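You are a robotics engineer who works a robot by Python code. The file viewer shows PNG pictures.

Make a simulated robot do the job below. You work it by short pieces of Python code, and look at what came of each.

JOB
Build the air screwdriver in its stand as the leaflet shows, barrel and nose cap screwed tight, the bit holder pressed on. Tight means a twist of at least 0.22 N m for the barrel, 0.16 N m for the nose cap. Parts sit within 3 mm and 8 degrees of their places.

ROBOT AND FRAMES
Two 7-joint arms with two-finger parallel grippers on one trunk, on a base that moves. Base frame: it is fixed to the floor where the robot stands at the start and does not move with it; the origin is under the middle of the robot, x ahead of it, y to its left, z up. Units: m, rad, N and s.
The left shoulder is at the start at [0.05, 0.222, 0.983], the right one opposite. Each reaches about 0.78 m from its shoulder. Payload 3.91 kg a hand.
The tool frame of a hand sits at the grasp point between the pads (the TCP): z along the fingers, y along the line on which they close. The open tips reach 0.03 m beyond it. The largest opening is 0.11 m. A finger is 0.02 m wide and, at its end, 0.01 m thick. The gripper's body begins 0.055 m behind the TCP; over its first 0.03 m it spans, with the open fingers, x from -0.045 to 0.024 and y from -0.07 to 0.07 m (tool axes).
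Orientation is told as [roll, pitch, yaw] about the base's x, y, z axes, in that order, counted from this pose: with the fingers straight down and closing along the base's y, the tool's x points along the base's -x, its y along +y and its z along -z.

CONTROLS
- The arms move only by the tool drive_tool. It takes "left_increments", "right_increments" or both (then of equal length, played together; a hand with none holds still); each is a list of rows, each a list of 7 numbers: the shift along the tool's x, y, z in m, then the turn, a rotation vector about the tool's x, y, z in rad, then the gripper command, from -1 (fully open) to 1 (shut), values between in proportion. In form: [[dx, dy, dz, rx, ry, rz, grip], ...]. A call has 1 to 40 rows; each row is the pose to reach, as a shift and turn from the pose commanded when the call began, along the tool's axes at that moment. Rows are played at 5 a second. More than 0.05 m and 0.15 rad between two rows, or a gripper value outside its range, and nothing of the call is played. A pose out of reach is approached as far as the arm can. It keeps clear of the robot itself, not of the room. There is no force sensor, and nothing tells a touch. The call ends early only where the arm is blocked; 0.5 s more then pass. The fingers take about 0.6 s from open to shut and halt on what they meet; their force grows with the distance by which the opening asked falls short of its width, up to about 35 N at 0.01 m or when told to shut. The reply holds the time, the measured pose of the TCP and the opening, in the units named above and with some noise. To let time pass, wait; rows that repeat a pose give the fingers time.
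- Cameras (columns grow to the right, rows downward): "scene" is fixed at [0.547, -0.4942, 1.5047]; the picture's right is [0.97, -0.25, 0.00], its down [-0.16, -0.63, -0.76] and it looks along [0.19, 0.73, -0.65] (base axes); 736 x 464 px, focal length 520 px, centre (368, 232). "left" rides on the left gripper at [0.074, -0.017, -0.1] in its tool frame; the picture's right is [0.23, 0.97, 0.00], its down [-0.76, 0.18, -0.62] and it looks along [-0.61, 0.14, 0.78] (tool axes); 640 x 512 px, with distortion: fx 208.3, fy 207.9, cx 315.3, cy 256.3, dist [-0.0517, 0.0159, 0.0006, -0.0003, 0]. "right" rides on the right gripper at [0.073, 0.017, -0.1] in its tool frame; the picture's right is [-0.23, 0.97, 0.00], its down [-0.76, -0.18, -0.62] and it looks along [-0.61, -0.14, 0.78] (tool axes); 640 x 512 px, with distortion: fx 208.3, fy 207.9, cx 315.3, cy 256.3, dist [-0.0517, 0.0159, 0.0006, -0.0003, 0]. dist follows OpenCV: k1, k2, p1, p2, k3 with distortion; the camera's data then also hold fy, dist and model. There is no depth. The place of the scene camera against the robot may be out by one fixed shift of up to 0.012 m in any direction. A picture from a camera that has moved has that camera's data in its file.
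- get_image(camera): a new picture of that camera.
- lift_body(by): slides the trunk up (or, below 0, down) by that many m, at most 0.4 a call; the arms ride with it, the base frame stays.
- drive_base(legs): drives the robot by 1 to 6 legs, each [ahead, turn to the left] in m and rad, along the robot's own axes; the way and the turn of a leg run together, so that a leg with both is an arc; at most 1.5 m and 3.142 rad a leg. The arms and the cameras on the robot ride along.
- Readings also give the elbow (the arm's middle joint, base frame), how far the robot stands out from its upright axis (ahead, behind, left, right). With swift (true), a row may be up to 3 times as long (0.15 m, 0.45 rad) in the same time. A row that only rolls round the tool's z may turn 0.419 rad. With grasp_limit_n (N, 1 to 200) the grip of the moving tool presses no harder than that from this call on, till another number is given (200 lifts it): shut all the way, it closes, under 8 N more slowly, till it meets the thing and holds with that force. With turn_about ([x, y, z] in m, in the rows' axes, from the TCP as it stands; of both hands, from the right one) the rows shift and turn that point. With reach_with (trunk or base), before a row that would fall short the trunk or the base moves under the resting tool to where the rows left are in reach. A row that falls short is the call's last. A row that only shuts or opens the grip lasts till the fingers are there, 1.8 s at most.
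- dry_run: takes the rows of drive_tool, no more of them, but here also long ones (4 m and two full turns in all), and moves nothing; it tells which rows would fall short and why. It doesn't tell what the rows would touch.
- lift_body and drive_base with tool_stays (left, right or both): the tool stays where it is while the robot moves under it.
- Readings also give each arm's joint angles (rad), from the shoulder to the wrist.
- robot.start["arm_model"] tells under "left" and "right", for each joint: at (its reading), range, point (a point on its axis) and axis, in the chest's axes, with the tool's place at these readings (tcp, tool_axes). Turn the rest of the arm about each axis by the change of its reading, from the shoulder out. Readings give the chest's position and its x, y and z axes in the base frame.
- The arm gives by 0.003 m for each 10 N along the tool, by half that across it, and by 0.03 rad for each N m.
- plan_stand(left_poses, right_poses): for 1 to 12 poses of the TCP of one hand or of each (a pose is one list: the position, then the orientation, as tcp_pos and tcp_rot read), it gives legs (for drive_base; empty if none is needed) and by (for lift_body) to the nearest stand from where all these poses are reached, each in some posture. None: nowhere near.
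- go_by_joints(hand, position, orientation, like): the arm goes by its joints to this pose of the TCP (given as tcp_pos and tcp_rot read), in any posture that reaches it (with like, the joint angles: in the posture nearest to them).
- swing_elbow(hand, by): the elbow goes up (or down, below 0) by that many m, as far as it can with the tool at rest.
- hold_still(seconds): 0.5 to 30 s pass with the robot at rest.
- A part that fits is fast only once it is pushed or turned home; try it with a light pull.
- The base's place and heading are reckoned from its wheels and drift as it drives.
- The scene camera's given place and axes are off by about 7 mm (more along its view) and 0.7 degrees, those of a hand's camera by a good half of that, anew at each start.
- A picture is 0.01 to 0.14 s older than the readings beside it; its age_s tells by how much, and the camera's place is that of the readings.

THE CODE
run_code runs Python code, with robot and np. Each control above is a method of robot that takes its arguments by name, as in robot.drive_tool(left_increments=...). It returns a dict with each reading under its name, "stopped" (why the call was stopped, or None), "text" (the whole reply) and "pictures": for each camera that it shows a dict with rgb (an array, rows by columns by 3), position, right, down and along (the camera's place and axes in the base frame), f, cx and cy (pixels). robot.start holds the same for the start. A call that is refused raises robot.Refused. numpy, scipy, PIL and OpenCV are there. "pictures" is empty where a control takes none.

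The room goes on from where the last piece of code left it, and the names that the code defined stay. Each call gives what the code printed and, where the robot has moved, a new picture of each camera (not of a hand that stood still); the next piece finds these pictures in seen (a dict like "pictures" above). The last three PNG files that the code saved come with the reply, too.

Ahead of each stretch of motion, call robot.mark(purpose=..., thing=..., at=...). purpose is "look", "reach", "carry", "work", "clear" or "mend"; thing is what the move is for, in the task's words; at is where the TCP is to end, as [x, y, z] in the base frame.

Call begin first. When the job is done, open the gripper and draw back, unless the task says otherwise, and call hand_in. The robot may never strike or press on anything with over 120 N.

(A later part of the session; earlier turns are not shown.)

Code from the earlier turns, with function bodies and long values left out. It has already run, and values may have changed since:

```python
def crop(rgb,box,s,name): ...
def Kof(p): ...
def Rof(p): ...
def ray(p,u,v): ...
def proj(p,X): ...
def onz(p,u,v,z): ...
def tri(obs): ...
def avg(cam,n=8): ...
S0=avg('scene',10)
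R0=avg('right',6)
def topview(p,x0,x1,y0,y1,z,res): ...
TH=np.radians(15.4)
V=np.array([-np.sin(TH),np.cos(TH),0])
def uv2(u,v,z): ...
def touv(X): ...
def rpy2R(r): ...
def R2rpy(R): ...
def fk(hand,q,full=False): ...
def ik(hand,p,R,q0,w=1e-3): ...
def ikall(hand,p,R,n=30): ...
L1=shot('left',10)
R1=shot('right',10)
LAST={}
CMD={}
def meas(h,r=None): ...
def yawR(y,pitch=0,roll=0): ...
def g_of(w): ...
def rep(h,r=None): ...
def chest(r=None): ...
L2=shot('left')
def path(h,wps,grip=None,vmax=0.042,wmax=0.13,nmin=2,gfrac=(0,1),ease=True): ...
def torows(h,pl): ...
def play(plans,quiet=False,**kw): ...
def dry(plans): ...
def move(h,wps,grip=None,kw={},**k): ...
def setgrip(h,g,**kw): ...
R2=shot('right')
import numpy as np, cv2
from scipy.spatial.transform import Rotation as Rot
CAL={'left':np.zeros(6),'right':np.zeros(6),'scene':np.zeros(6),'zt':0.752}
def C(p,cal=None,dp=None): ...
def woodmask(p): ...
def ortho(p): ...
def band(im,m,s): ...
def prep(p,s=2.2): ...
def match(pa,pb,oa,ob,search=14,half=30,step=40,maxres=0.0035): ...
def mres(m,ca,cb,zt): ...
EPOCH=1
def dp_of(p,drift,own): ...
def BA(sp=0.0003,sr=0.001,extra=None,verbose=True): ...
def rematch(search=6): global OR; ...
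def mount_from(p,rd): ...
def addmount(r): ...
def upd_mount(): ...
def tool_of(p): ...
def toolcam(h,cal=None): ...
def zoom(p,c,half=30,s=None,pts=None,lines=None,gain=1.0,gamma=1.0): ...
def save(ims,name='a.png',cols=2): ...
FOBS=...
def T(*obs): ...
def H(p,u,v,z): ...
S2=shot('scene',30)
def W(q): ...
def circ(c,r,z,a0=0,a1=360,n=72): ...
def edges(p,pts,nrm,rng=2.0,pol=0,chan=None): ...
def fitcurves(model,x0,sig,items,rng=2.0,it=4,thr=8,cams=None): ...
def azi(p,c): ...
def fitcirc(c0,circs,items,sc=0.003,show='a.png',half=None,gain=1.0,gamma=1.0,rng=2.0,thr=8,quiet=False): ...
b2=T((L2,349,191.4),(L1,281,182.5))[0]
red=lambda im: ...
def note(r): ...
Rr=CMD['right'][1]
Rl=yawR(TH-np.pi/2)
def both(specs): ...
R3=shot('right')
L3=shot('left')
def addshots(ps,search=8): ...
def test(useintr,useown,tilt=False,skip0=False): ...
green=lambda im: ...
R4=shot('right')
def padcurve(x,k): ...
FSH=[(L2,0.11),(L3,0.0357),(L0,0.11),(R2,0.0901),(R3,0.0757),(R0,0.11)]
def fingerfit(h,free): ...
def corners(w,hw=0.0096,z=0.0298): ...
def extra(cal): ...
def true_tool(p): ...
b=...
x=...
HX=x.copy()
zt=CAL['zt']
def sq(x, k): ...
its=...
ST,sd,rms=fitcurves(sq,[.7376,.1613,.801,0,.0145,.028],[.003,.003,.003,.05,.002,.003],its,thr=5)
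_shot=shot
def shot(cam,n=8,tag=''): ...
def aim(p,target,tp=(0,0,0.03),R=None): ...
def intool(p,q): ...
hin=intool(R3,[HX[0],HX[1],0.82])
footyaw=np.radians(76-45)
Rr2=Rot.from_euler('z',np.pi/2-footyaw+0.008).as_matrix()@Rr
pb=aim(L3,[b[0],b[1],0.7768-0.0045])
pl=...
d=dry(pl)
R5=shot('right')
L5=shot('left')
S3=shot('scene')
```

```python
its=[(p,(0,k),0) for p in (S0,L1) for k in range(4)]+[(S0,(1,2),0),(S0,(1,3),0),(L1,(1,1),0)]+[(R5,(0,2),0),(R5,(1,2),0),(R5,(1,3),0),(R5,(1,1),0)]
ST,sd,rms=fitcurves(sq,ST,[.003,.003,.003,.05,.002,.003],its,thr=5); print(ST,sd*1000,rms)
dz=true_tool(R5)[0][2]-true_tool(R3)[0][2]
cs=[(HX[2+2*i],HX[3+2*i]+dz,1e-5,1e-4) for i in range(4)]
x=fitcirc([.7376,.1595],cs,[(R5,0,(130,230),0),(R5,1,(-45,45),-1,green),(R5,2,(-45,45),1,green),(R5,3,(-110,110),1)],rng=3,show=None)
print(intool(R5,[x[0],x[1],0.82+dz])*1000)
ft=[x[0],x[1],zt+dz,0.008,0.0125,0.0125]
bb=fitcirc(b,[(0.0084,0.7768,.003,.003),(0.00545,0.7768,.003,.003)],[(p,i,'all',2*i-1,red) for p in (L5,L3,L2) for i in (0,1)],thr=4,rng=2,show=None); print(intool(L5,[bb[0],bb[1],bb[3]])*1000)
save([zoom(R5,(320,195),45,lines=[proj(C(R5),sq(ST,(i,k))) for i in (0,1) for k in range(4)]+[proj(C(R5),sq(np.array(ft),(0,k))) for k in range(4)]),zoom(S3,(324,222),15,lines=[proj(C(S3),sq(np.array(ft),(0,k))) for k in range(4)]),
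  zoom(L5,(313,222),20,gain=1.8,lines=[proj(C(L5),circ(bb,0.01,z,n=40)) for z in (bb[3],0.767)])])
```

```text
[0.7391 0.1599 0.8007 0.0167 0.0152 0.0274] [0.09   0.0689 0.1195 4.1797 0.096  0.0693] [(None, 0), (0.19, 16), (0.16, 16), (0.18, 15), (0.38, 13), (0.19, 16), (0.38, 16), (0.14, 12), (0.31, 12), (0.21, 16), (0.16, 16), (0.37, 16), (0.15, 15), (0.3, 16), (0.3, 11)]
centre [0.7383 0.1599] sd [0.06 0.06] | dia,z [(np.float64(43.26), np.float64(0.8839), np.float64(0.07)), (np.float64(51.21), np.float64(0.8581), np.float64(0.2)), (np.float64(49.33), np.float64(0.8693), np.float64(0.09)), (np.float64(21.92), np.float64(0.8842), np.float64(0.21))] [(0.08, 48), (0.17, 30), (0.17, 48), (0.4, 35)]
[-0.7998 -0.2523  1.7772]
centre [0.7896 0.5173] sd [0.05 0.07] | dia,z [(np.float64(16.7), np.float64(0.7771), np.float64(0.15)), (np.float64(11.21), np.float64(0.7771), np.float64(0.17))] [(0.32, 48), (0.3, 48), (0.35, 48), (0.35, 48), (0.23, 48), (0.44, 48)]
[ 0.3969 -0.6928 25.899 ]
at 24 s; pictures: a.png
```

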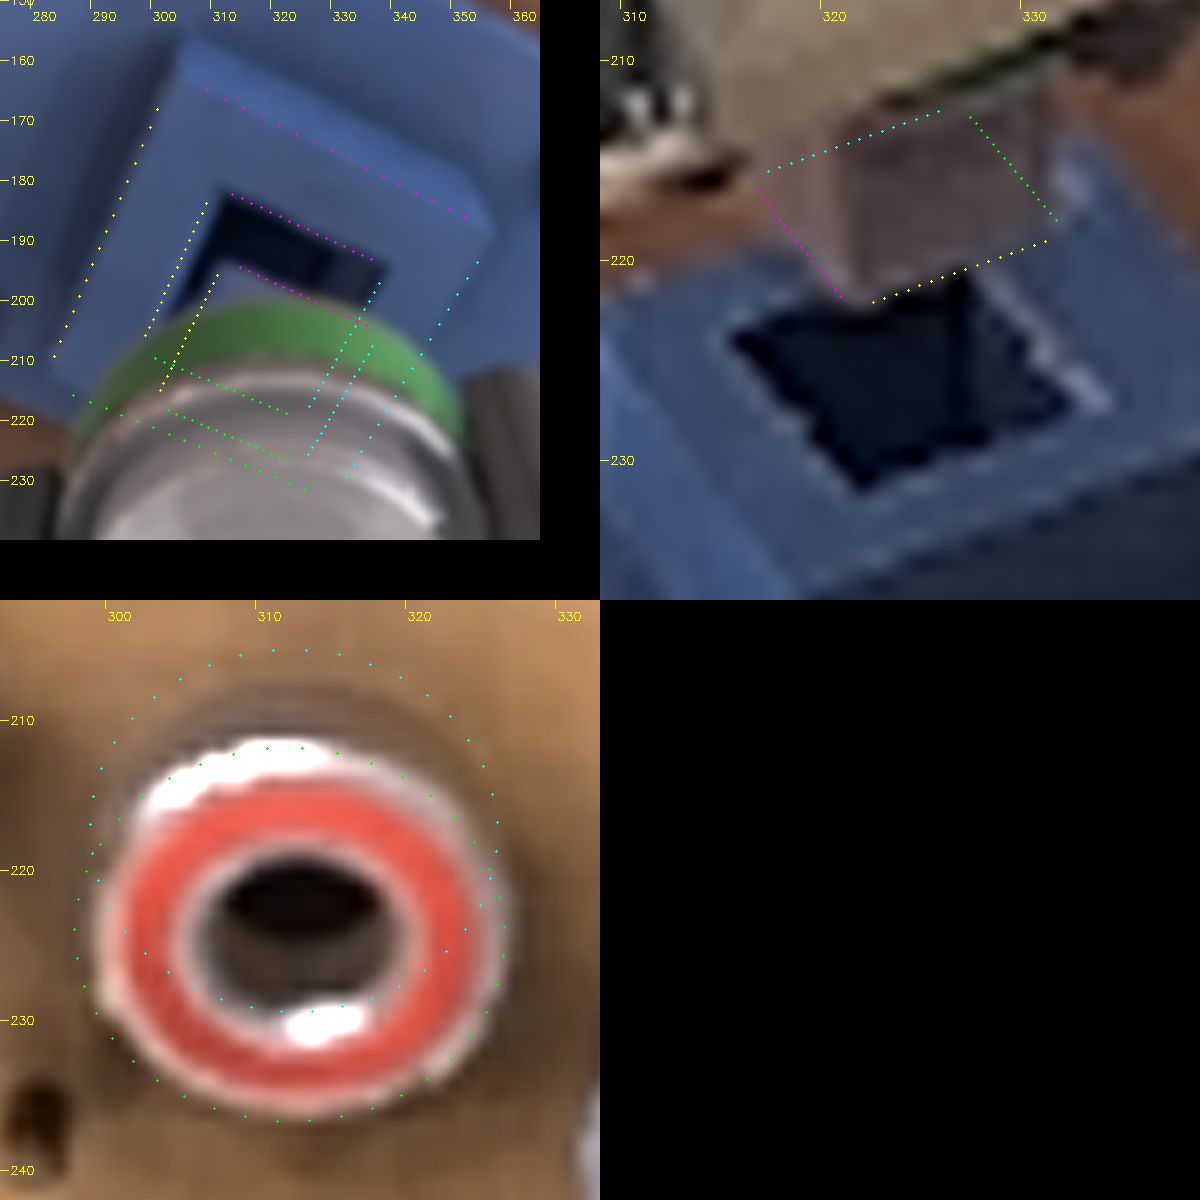

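```python
def blob(p,c,r=7,ch=lambda im:im[...,0]):
    c=np.array(c,float)
    for it in range(3):
        x0,y0=np.round(c).astype(int); im=ch(p['rgb'][y0-r:y0+r+1,x0-r:x0+r+1].astype(float)); yy,xx=np.mgrid[y0-r:y0+r+1,x0-r:x0+r+1]
        lo=np.percentile(im,25); hi=np.percentile(im,97); w=np.clip((im-lo)/(hi-lo)*2.5-0.75,0,1)*(np.hypot(xx-c[0],yy-c[1])<=r)
        c=np.array([(w*xx).sum(),(w*yy).sum()])/w.sum()
    return c
B=[]
for du,dv,ps in ((-1,-1,(R5,R1,L1,S0)),(-1,1,(R5,R1,L1,S0)),(1,-1,(R5,R1,S0,R2)),(1,1,(R1,L1,R0))):
    g=W([.738+du*.0435,.16+dv*.0435,.773]); ob=[(p,*blob(p,proj(C(p),g)[0],9 if p in (R5,R2) else 6)) for p in ps] if False else [(p,*blob(p,proj(C(p),g)[0],10 if p['id'] in (R5['id'],R2['id']) else 6)) for p in ps]
    X,e=T(*ob); print(X,e,[np.round(o[1:],1) for o in ob],H(*ob[0],0.773)); B.append(X)
B=np.array(B); print(B.mean(0),(B[1]+B[2])/2,(B[0]+B[3])/2)
```

```text
[0.7013 0.1136 0.7752] [0.0017, 0.0012, 0.0012, 0.0039] [array([290.8, 136.5]), array([287.2, 141.1]), array([67.7, 85.4]), array([317.6, 254. ])] [0.7034 0.1136 0.773 ]
[0.6988 0.207  0.7795] [0.0035, 0.0023, 0.002, 0.0069] [array([374. , 180.2]), array([328.3, 130.1]), array([124.7, 100.9]), array([296.5, 226.7])] [0.7026 0.2072 0.773 ]
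[0.7742 0.1144 0.7773] [0.0006, 0.0001, 0.0007, 0.0001] [array([266.3, 203. ]), array([296.3, 173.3]), array([349.9, 240.8]), array([561.4, 102.1])] [0.7771 0.1142 0.773 ]
[0.7737 0.2076 0.7862] [0.0032, 0.0054, 0.007] [array([334.3, 164.1]), array([136.1, 142.6]), array([493.7, 245.5])] [0.7742 0.2067 0.773 ]
[0.737  0.1607 0.7795] [0.7365 0.1607 0.7784] [0.7375 0.1606 0.7807]
at 24 s; pictures: none, as the robot has not moved
```

```python
STC=np.array([0.7380,0.1602])
robot.mark(purpose='reach',thing='bearing',at=CMD['left'][0].tolist())
setgrip('left',1.0,grasp_limit_n=10)
hin=np.array([-0.0008,-0.00025,0.0018])
pt=aim(R5,[*STC,0.82+0.0100],hin); p0=CMD['right'][0]
pl=both({'right':dict(wps=[(np.r_[pt[:2],p0[2]-0.015],Rr2),(pt,Rr2)],vmax=0.010),
         'left':dict(wps=[(CMD['left'][0]+[0,0,0.05],Rl),(uv2(0.76,0.47,0.90),Rl)],vmax=0.03)})
robot.mark(purpose='carry',thing='rear housing into the stand; left lifts the bearing',at=pt.tolist())
play(pl)
R6=shot('right');L6=shot('left');S4=shot('scene')
addshots([R6,L6]); BA(sp=0.0006,sr=0.0012,extra=extra,verbose=False)
for p in (R6,L6): t,R=true_tool(p); print(touv(t),R2rpy(R),(t-p['cmd'][0])*1000)
save([zoom(R6,(320,230),60),zoom(L6,(315,225),30),zoom(S4,(325,225),40),zoom(L6,proj(C(L6),W([*STC,.81]))[0],50)])
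```

```text
left t 25.8 tcp [0.6229 0.7102 0.8026] uv [0.7891 0.5193 0.8026] rpy [0.0, -0.002, -1.303] w 0.0194 q [ 1.46  1.03 -1.7   1.47  1.54 -1.33 -1.14] stopped None ('meas-cmd mm', array([-0.6,  0.6, -0.5]))
right t 27.8 tcp [0.6678 0.3512 0.8355] uv [0.7371 0.1613 0.8355] rpy [-0.002, -0.002, 0.957] w 0.0489 q [ 1.67  0.18 -1.88  1.57 -1.47  1.28 -2.46] stopped None ('meas-cmd mm', array([-0. ,  0.2,  4.9]))
left t 27.8 tcp [0.6073 0.6541 0.8993] uv [0.7592 0.4693 0.8993] rpy [0.001, -0.001, -1.303] w 0.0194 q [ 1.61  1.08 -1.6   1.73  1.59 -1.57 -0.93] stopped None ('meas-cmd mm', array([-0.6, -0.8, -0.7]))
[0.7379 0.1601 0.8361] [-0.003  -0.004   0.9553] [ 1.0215 -0.7326  5.4703]
[0.7602 0.4682 0.8997] [ 0.0035 -0.0015 -1.3024] [ 0.6804 -1.6753 -0.3261]
at 28 s; pictures: scene, right, left, a.png
```

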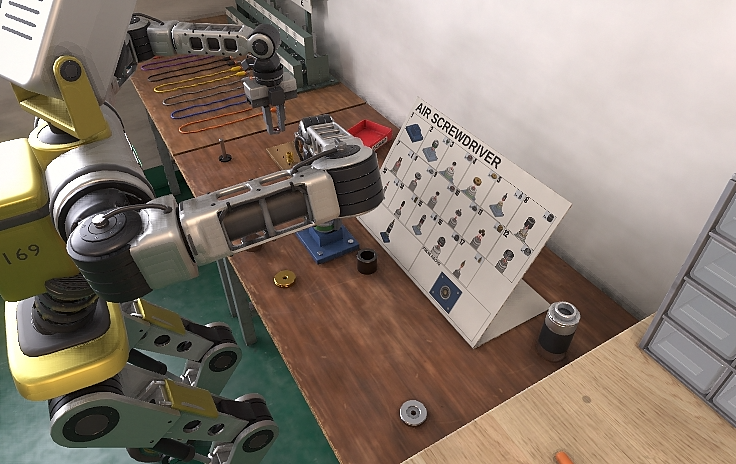

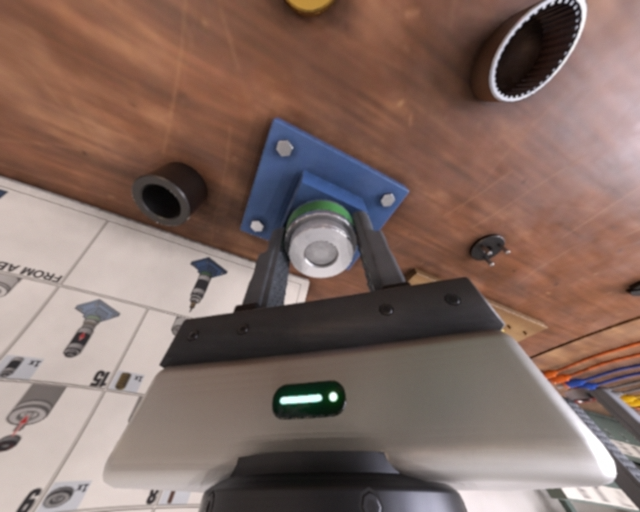

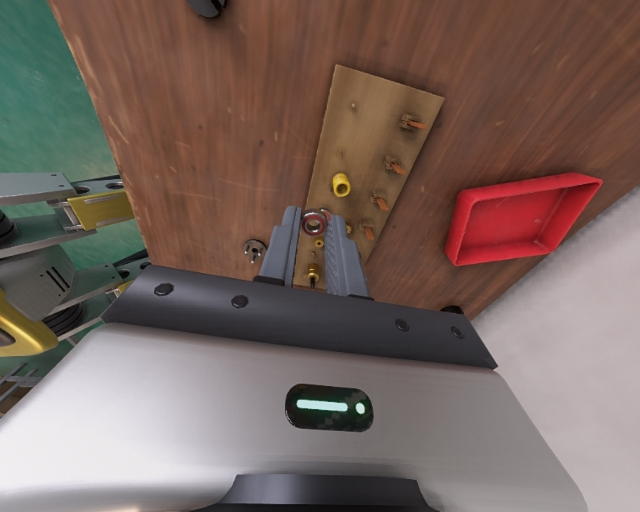

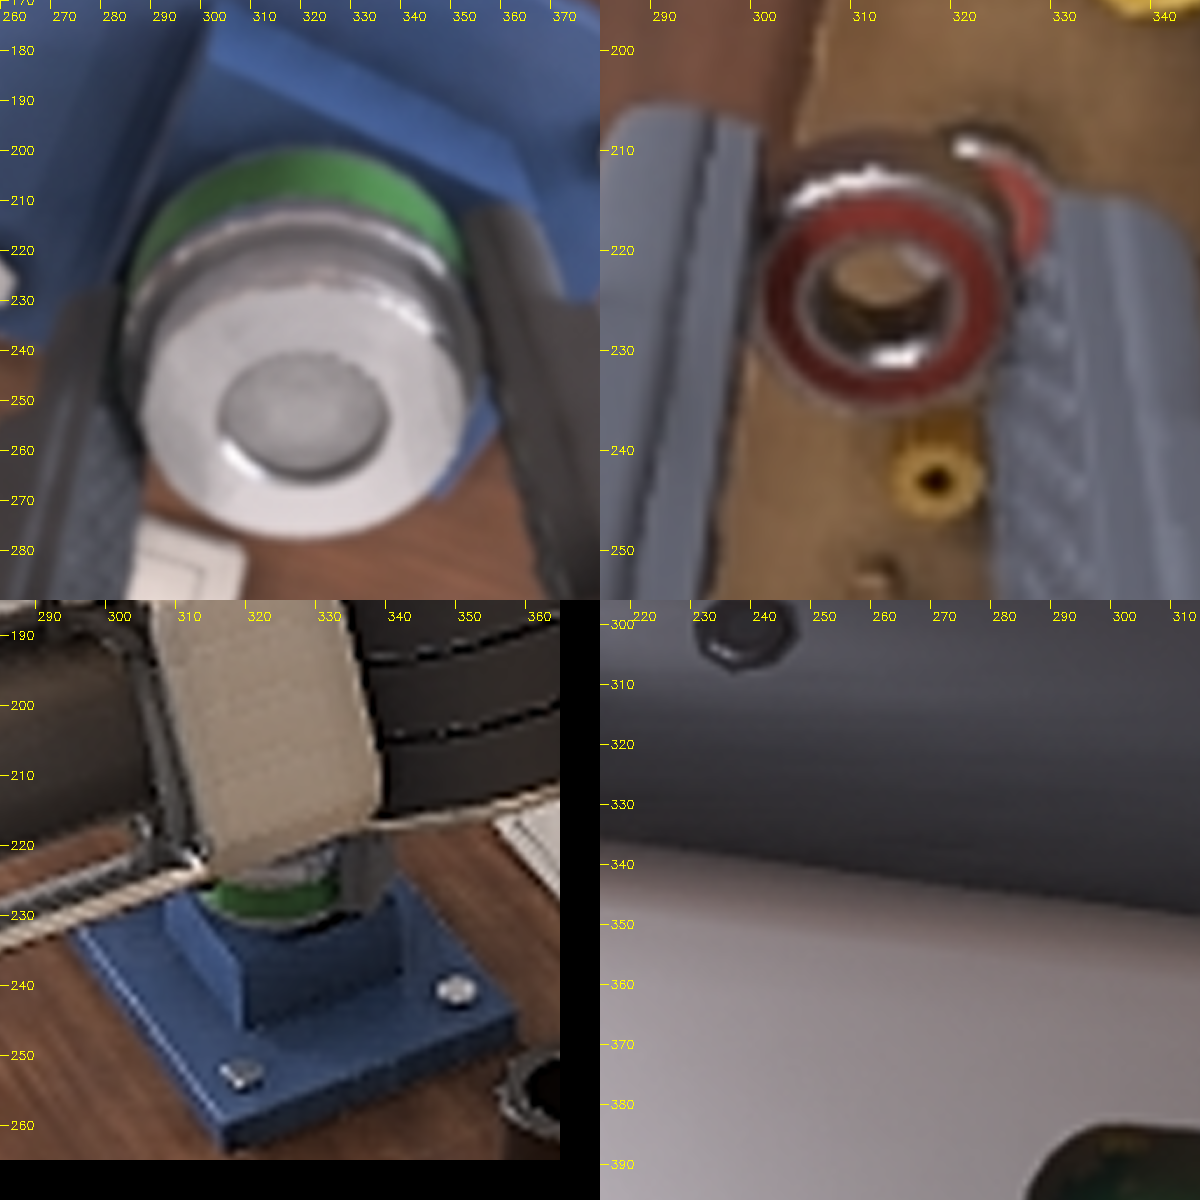

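```python
yel=lambda im: im[...,1]-im[...,2]
br=fitcirc([.616,.093],[(0.02,0.766,.003,.004),(0.004,0.766,.002,.004)],[(R1,0,'far',-1,yel),(R5,0,(110,190),-1,yel),(S3,0,(90,270),-1,yel),(R0,0,'far',-1,yel),(R1,1,'all',1,yel),(S3,1,'all',1,yel)],rng=3,thr=4)
print('cyl',T((R5,193.3,178),(R6,162.5,199),(R2,490,150),(S3,367,256)))
ims=[zoom(p,c,h,gain=2,gamma=0.8) for p,c,h in ((R6,(170,195),42),(R5,(197,175),35),(R2,(483,148),37),(S3,(367,262),20))]
save(ims,'b.png')
crop(R6['rgb'],(0,180,230,512),4,'c.png')
```

```text
centre [0.6141 0.0917] sd [0.14 0.18] | dia,z [(np.float64(41.65), np.float64(0.7684), np.float64(0.52)), (np.float64(6.5), np.float64(0.7673), np.float64(0.52))] [(0.1, 48), (None, 0), (0.12, 48), (0.13, 48), (0.29, 48), (0.18, 48)]
cyl (array([0.7735, 0.0435, 0.7929]), [0.0007, 0.001, 0.0023, 0.0017])
at 28 s; pictures: a.png, b.png, c.png
```

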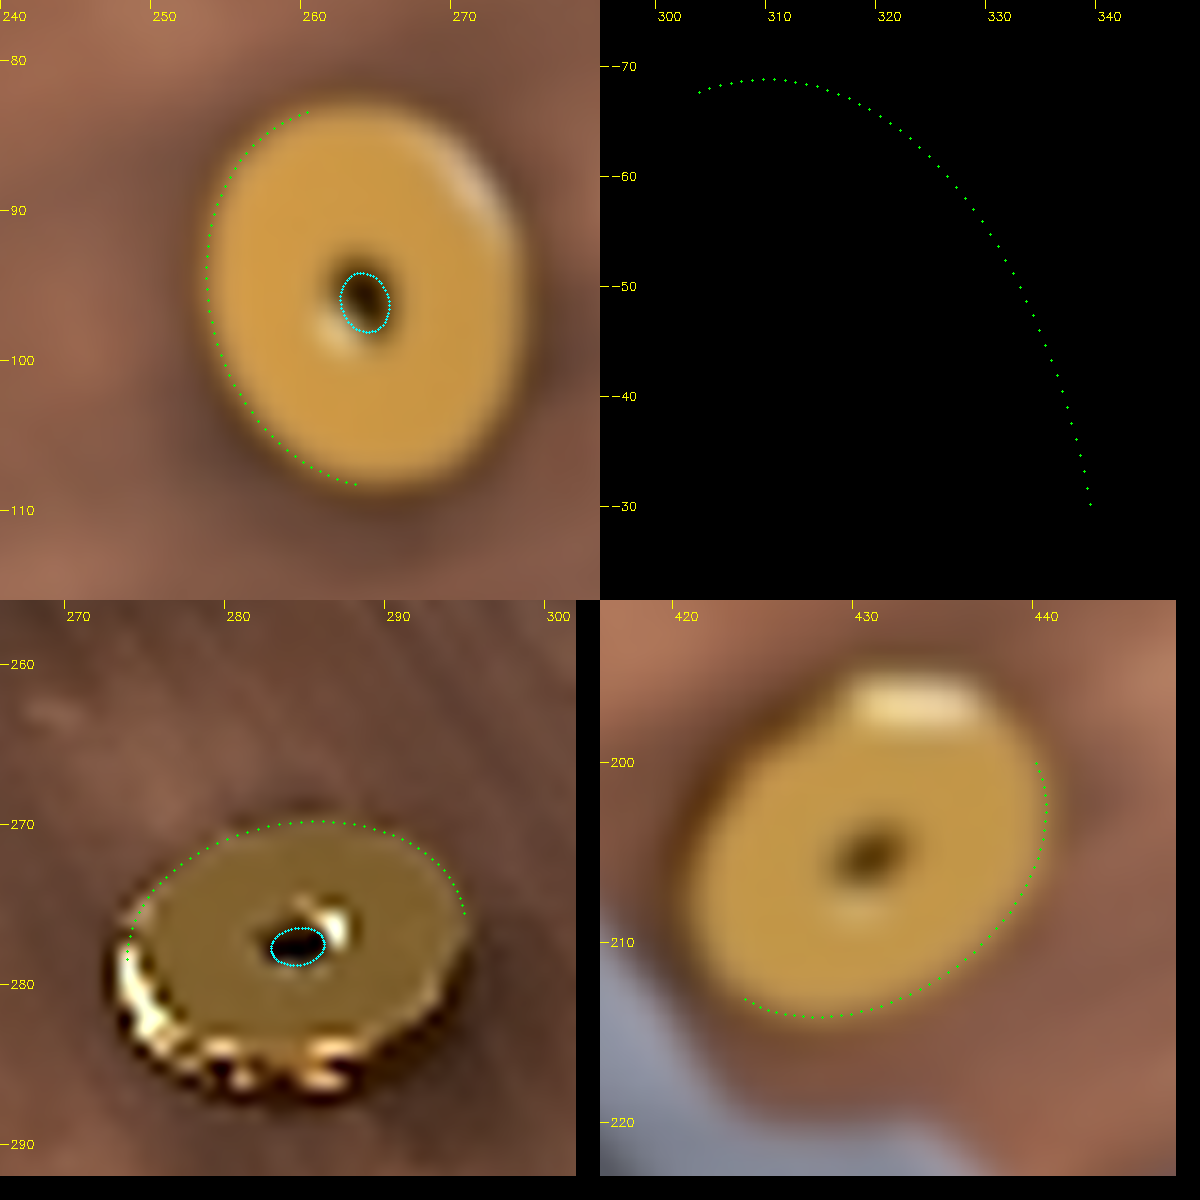

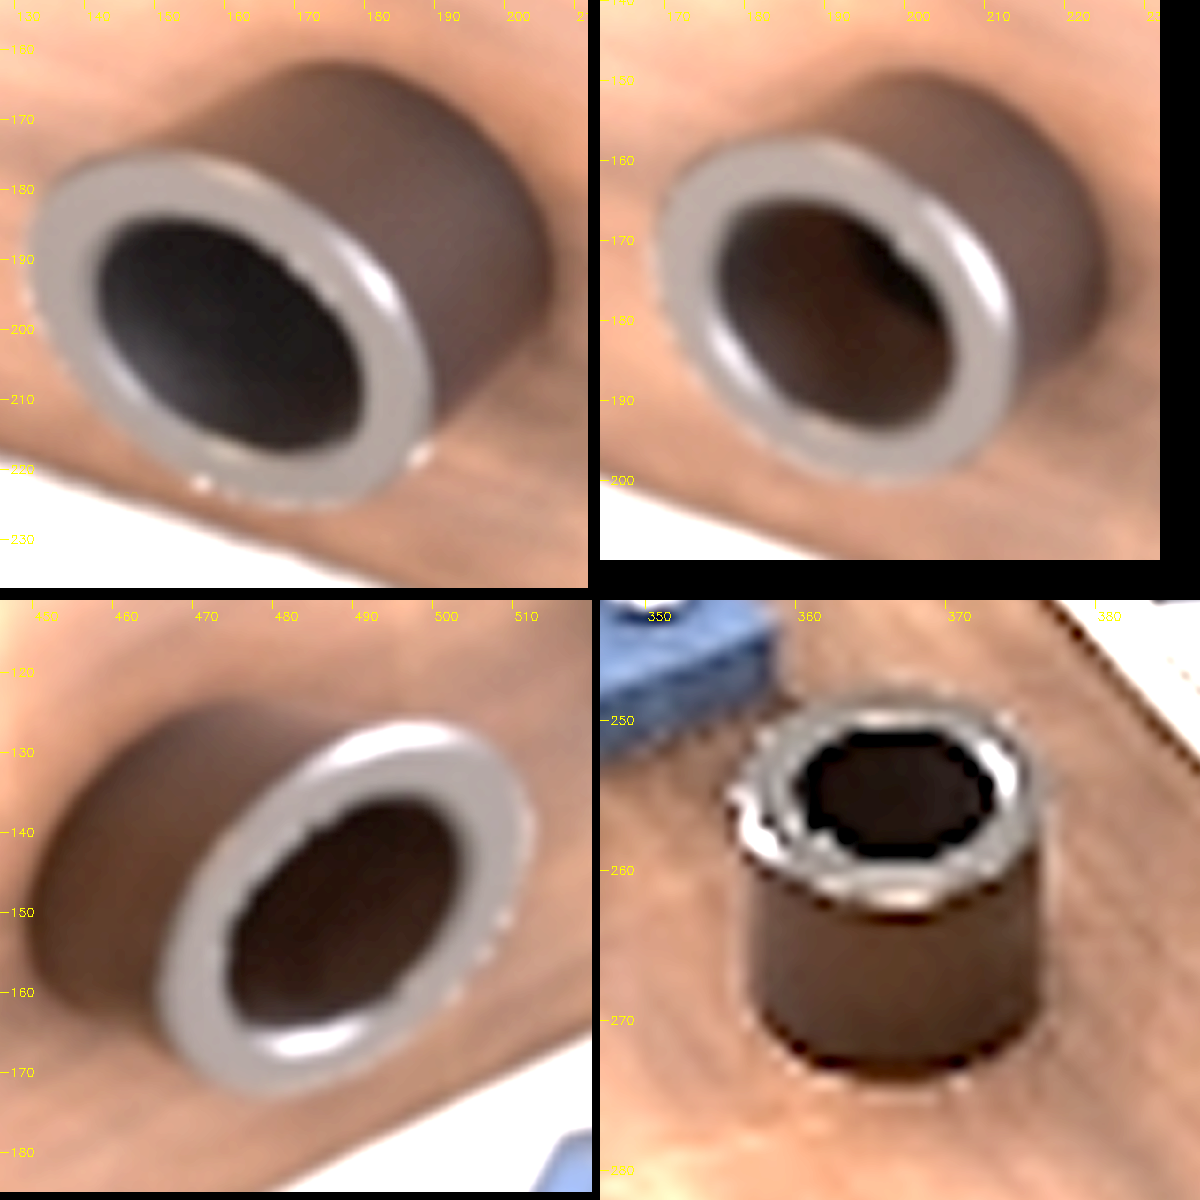

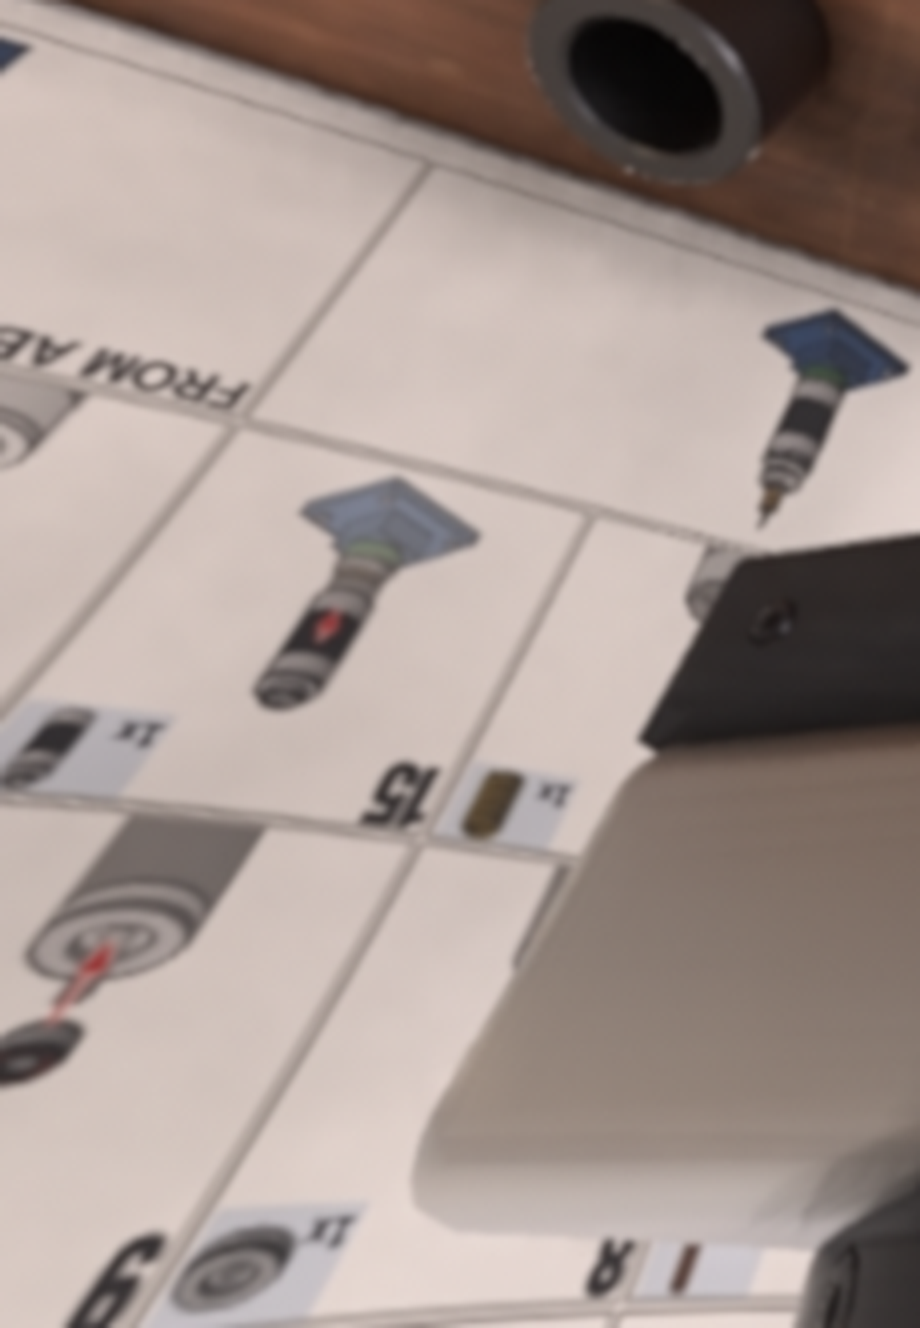

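```python
robot.mark(purpose='clear',thing='rear housing',at=(CMD['right'][0]+[0,0,0.05]).tolist())
p0=CMD['right'][0]
play({'right':[(p0+[0,0,0.004],Rr2,g_of(0.062))]},quiet=True)
Rb=yawR(TH+np.radians(20))
pt=uv2(0.6138,0.0927,0.7905)
robot.mark(purpose='reach',thing='brass end plate',at=pt.tolist())
move('right',[(p0+[0,0,0.045],Rr2),(uv2(0.67,0.12,0.885),yawR(TH+0.5)),(pt+[0,0,0.04],Rb),(pt,Rb)],grip=g_of(0.06),vmax=0.035)
R7=shot('right');S5=shot('scene')
addshots([R7]); BA(sp=0.0006,sr=0.0012,extra=extra,verbose=False)
t,R=true_tool(R7); print(touv(t),R2rpy(R),(t-R7['cmd'][0])*1000)
br=fitcirc(br,[(0.0208,0.768,.003,.004)],[(R7,0,(90,270),-1,yel),(R1,0,'far',-1,yel),(S3,0,(90,270),-1,yel)],rng=3,thr=4); print(intool(R7,[*br[:2],br[3]])*1000)
save([zoom(R7,(320,225),45),zoom(S5,(325,220),30)],'b.png')
```

```text
right t 31.2 tcp [0.5684 0.2529 0.7897] uv [0.6152 0.0929 0.7897] rpy [0.0, 0.001, 0.621] w 0.0598 q [ 1.65  0.39 -2.05  2.14 -1.76  1.15 -1.71] stopped None ('meas-cmd mm', array([ 1.3,  0.5, -0.8]))
[0.6141 0.092  0.7906] [-0.      0.0009  0.6201] [ 0.5155 -0.6299  0.0617]
centre [0.6139 0.0911] sd [0.15 0.07] | dia,z [(np.float64(41.3), np.float64(0.7691), np.float64(0.32))] [(0.15, 48), (0.21, 48), (0.1, 48)]
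[ 0.4821 -0.7262 21.5108]
at 31 s; pictures: scene, right, a.png, b.png
```

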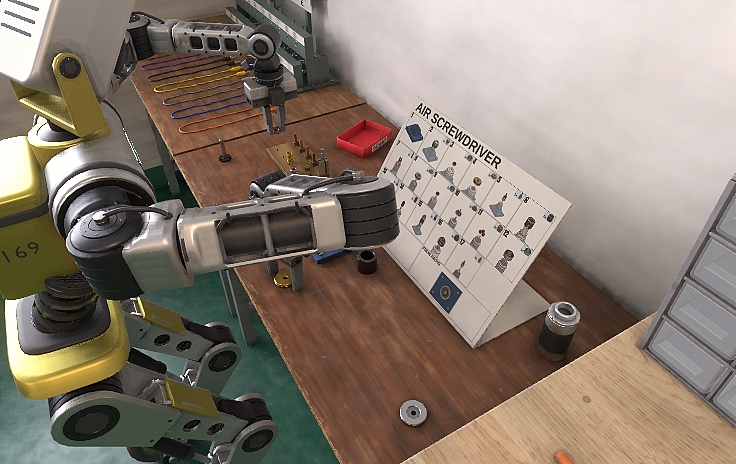

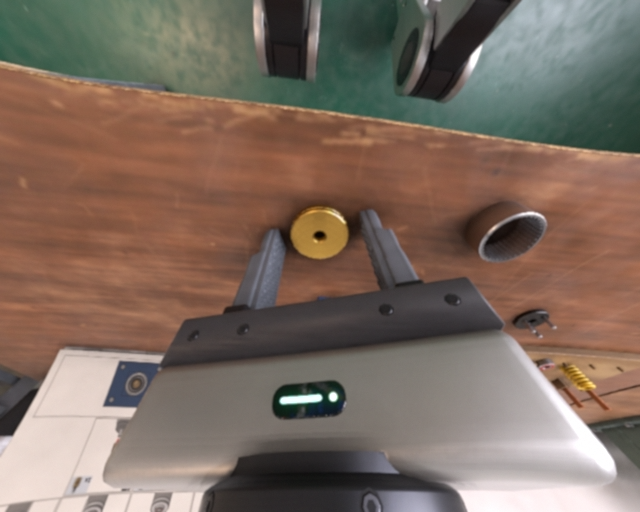

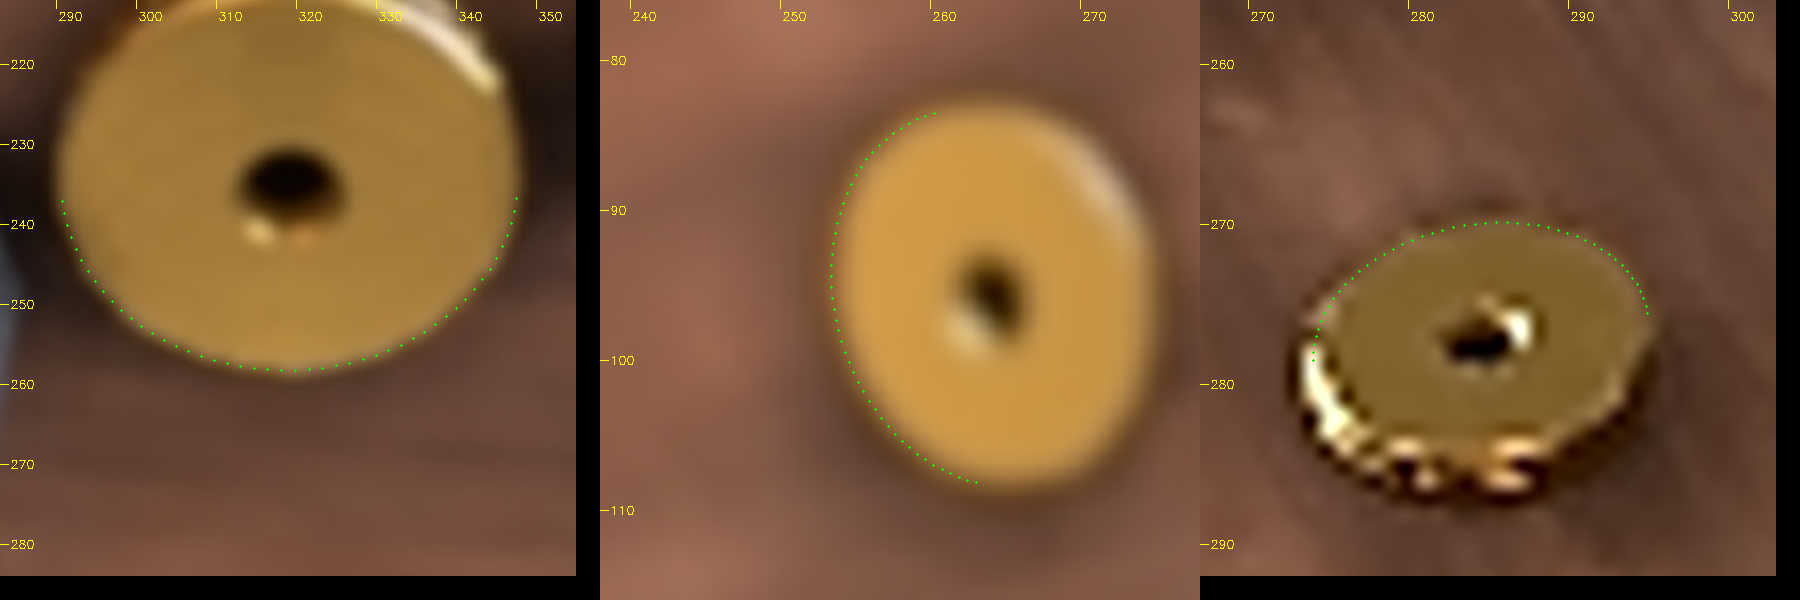

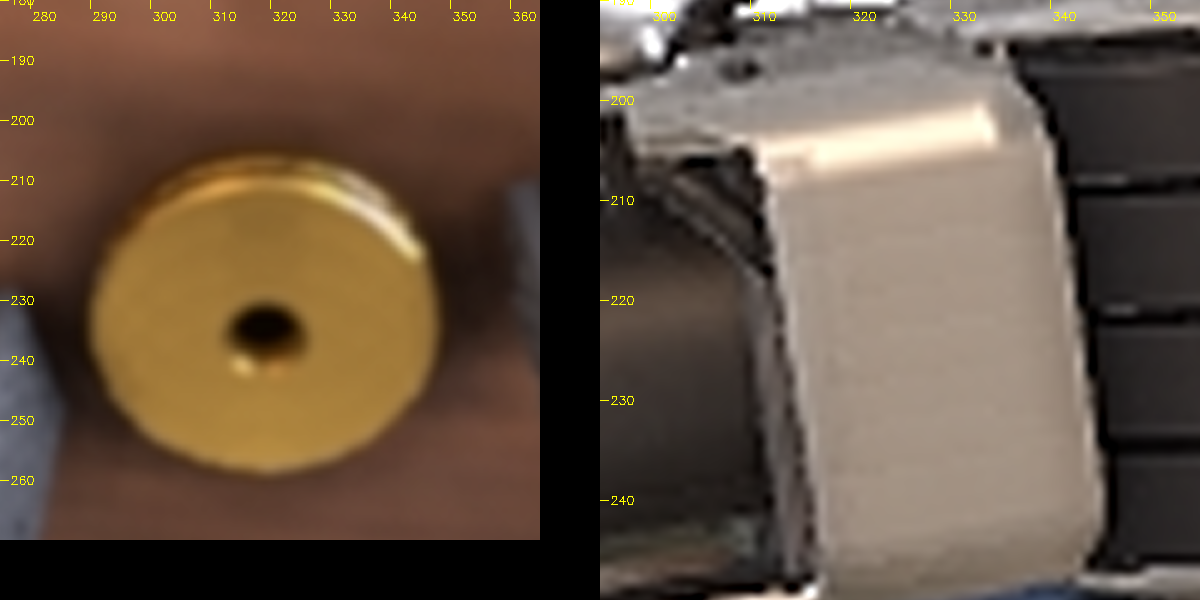

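```python
setgrip('right',1.0,grasp_limit_n=15)
RWAIT=uv2(0.665,-0.07,0.895)
pt=uv2(STC[0]-0.0003,STC[1]+0.0012,0.896)
pl=both({'right':dict(wps=[(CMD['right'][0]+[0,0,0.035]-V*0.01,Rb),(uv2(0.64,-0.02,0.88),Rb),(RWAIT,Rb)]),
         'left':dict(wps=[(uv2(0.75,0.36,0.91),Rl),(pt,Rl)],vmax=0.032)})
d=dry(pl); print(len(pl['left']),d); assert 'every row' in d
robot.mark(purpose='carry',thing='bearing to the housing (left); right lifts the brass plate',at=pt.tolist())
play(pl)
L7=shot('left');R8=shot('right');S6=shot('scene')
addshots([L7,R8]); BA(sp=0.0006,sr=0.0012,extra=extra,verbose=False)
for p in (L7,R8): t,R=true_tool(p); print(touv(t),R2rpy(R),(t-p['cmd'][0])*1000)
save([zoom(L7,(315,205),50),zoom(R8,proj(C(R8),W([*STC,.83]))[0],50),zoom(S6,(325,210),30),zoom(R8,(320,230),40)])
```

```text
right t 32.6 tcp [0.5674 0.2516 0.7908] uv [0.6138 0.0919 0.7908] rpy [0.002, 0.0, 0.621] w 0.0415 q [ 1.65  0.39 -2.05  2.14 -1.76  1.16 -1.72] stopped None ('meas-cmd mm', array([ 0.3, -0.8,  0.3]))
12 every row is in reach
right t 35.5 tcp [0.6606 0.1082 0.8943] uv [ 0.6656 -0.0711  0.8943] rpy [0.002, 0.001, 0.621] w 0.0415 q [ 1.91  1.04 -2.    2.21 -1.51  1.36 -2.35] stopped None ('meas-cmd mm', array([ 0.9, -0.9, -0.7]))
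left t 35.5 tcp [0.6689 0.3522 0.8965] uv [0.7384 0.1619 0.8965] rpy [-0.002, -0.001, -1.303] w 0.0194 q [ 1.57  0.28 -1.6   1.63  1.57 -1.54 -0.23] stopped None ('meas-cmd mm', array([0.5, 0.7, 0.5]))
[0.7382 0.1604 0.896 ] [-0.0003 -0.0016 -1.3042] [ 0.6978 -0.8368 -0.0267]
[ 0.6651 -0.0723  0.8957] [0.0005 0.0007 0.6199] [ 0.6587 -2.1608  0.6928]
at 35 s; pictures: scene, right, left, a.png
```

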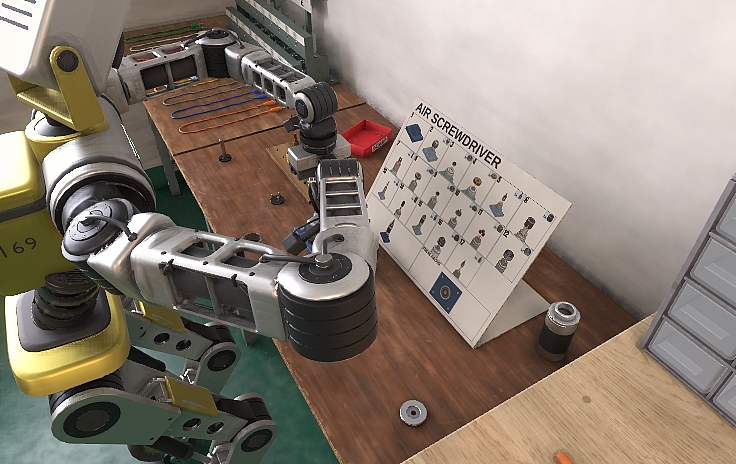

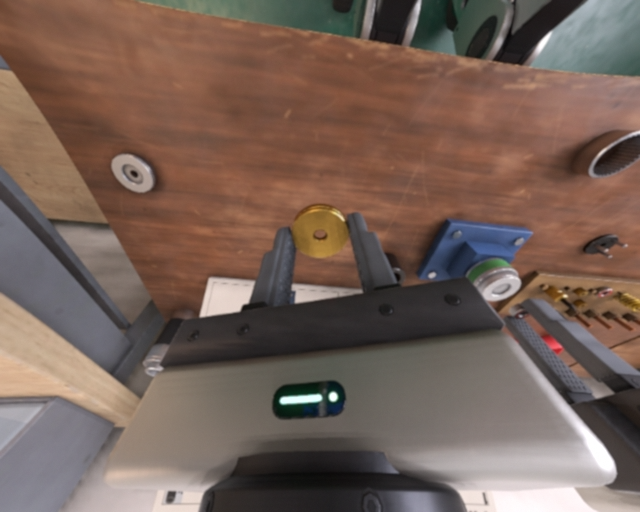

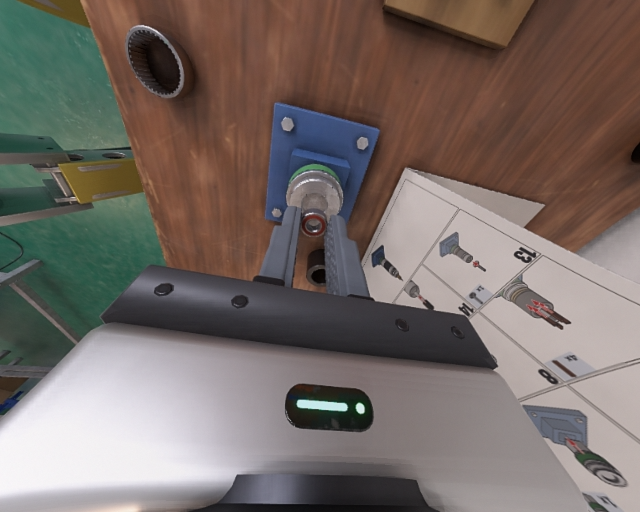

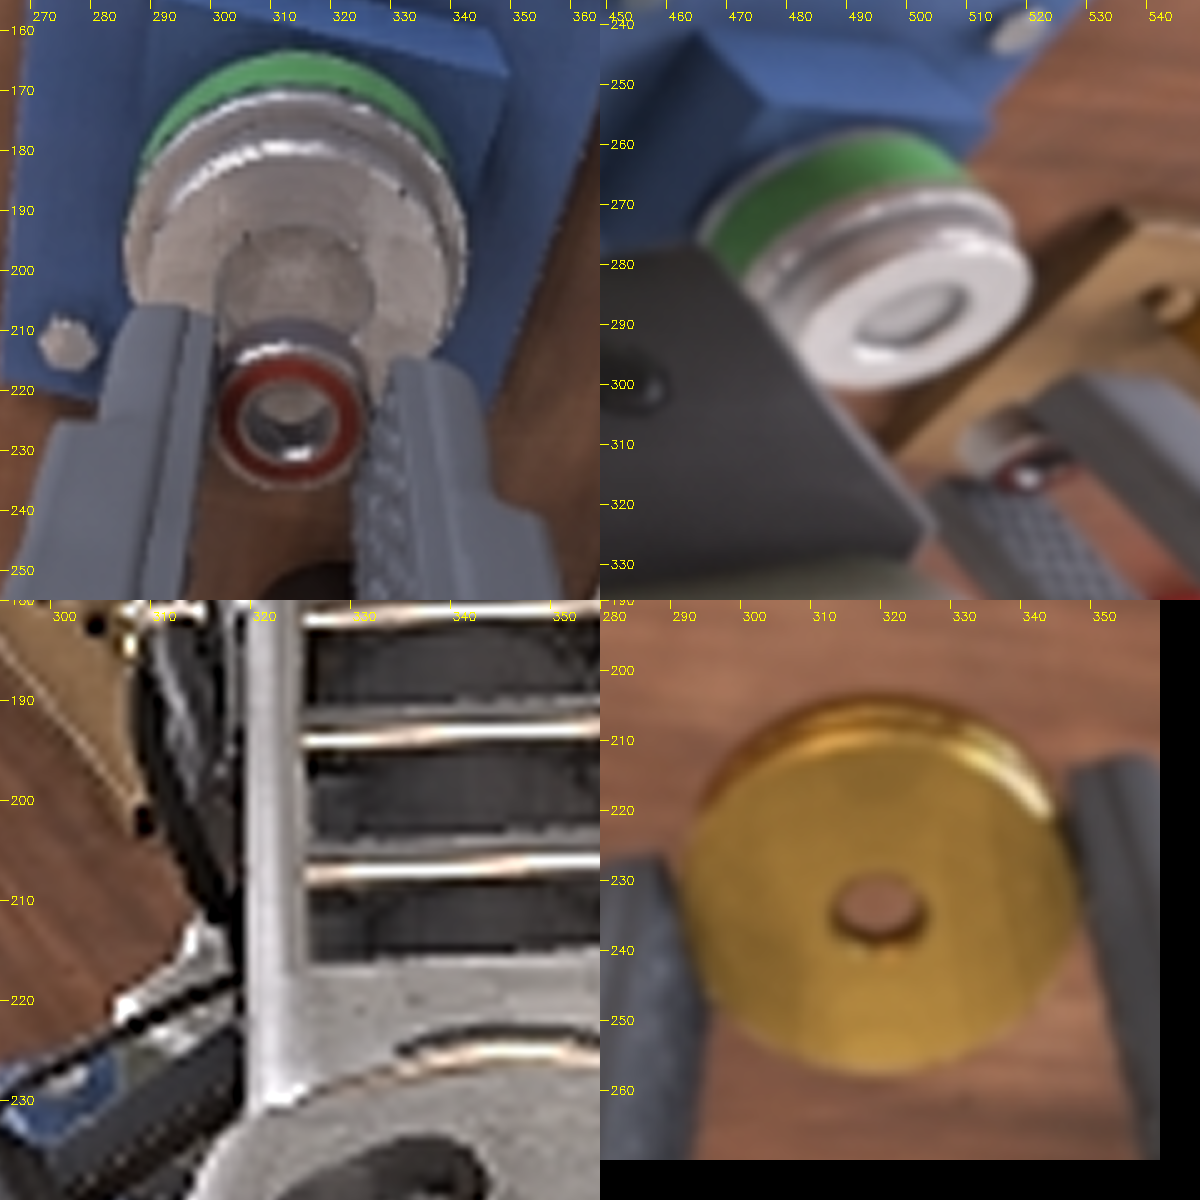

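```python
cs=[(HX[2+2*i],HX[3+2*i]+0.0143,3e-4,1.5e-3) for i in range(4)]
HS=fitcirc(STC,cs,[(L7,1,(-55,55),-1,green),(L7,2,(-45,45),1,green),(L7,3,(-100,100),1),(L7,0,(80,110),0),(L7,0,(-110,-80),0),(R8,0,(110,250),0),(R8,1,(-55,55),-1,green),(R8,2,(-45,45),1,green),(R8,3,(-110,110),1)],rng=2,thr=5)
def heldfit(p,tin,circs,items,sz=1e-5,**k):
    """tin: tool point of the part's reference; circs: (r,dz); returns the fitted tool point"""
    t,R=true_tool(p); q=touv(t+R@np.array(tin))
    x=fitcirc(q,[(r,q[2]+dz,2e-4,sz) for r,dz in circs],items,**k); return intool(p,[x[0],x[1],x[3]-circs[0][1]])
bin_=heldfit(L7,[0.0004,0,0.0259],[(0.00835,0),(0.0056,0)],[(L7,0,'all',-1,red),(L7,1,'all',1,red)],show='b.png',thr=4); print(bin_*1000)
def leaflet(ps,name='c.png',box=(0,0,1,1),s=3400):
    o=LEAF[0]; ex=LEAF[1]-LEAF[0]; ey=LEAF[3]-LEAF[0]
    a=np.arange(box[0],box[2],1/(s*np.linalg.norm(ex))); b_=np.arange(box[1],box[3],1/(s*np.linalg.norm(ey)))
    X=o+a[None,:,None]*ex+b_[:,None,None]*ey; out=[]
    for p in ps:
        uv=proj(C(p),X.reshape(-1,3)).reshape(*X.shape[:2],2).astype(np.float32); out.append(cv2.remap(p['rgb'],uv[...,0],uv[...,1],cv2.INTER_CUBIC))
    save(out,name,cols=1 if out[0].shape[1]>900 else 2)
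BL=W(T((S0,356,217),(L7,405,167.5),(R5,306,276))[0]) if False else onz(C(S0),356,217,zt+0.001); BR=onz(C(S0),473.5,348,zt+0.001)
TL=W(T((S0,417.5,96.5),(L1,67.5,294))[0]); LEAF=[TL,TL+BR-BL,BR,BL]; print(touv(np.array(LEAF)))
leaflet([L7],box=(0,0.05,0.5,0.8),s=5000)
```

```text
centre [0.7382 0.1598] sd [0.05 0.08] | dia,z [(np.float64(44.83), np.float64(0.8346), np.float64(0.15)), (np.float64(51.18), np.float64(0.8086), np.float64(0.19)), (np.float64(49.68), np.float64(0.8201), np.float64(0.18)), (np.float64(21.97), np.float64(0.8352), np.float64(0.16))] [(0.07, 48), (0.07, 48), (0.28, 48), (0.58, 32), (1.15, 41), (0.23, 48), (0.18, 47), (0.07, 48), (0.11, 48)]
centre [0.738  0.1606] sd [0.04 0.05] | dia,z [(np.float64(16.51), np.float64(0.8701), np.float64(0.01)), (np.float64(11.45), np.float64(0.8701), np.float64(0.01))] [(0.09, 48), (0.08, 48)]
[ 0.1962 -0.0952 25.9008]
[[ 0.9802  0.1946  1.022 ]
 [ 0.9855 -0.2276  1.022 ]
 [ 0.8379 -0.2245  0.7598]
 [ 0.8326  0.1977  0.7598]]
at 35 s; pictures: a.png, b.png, c.png
```

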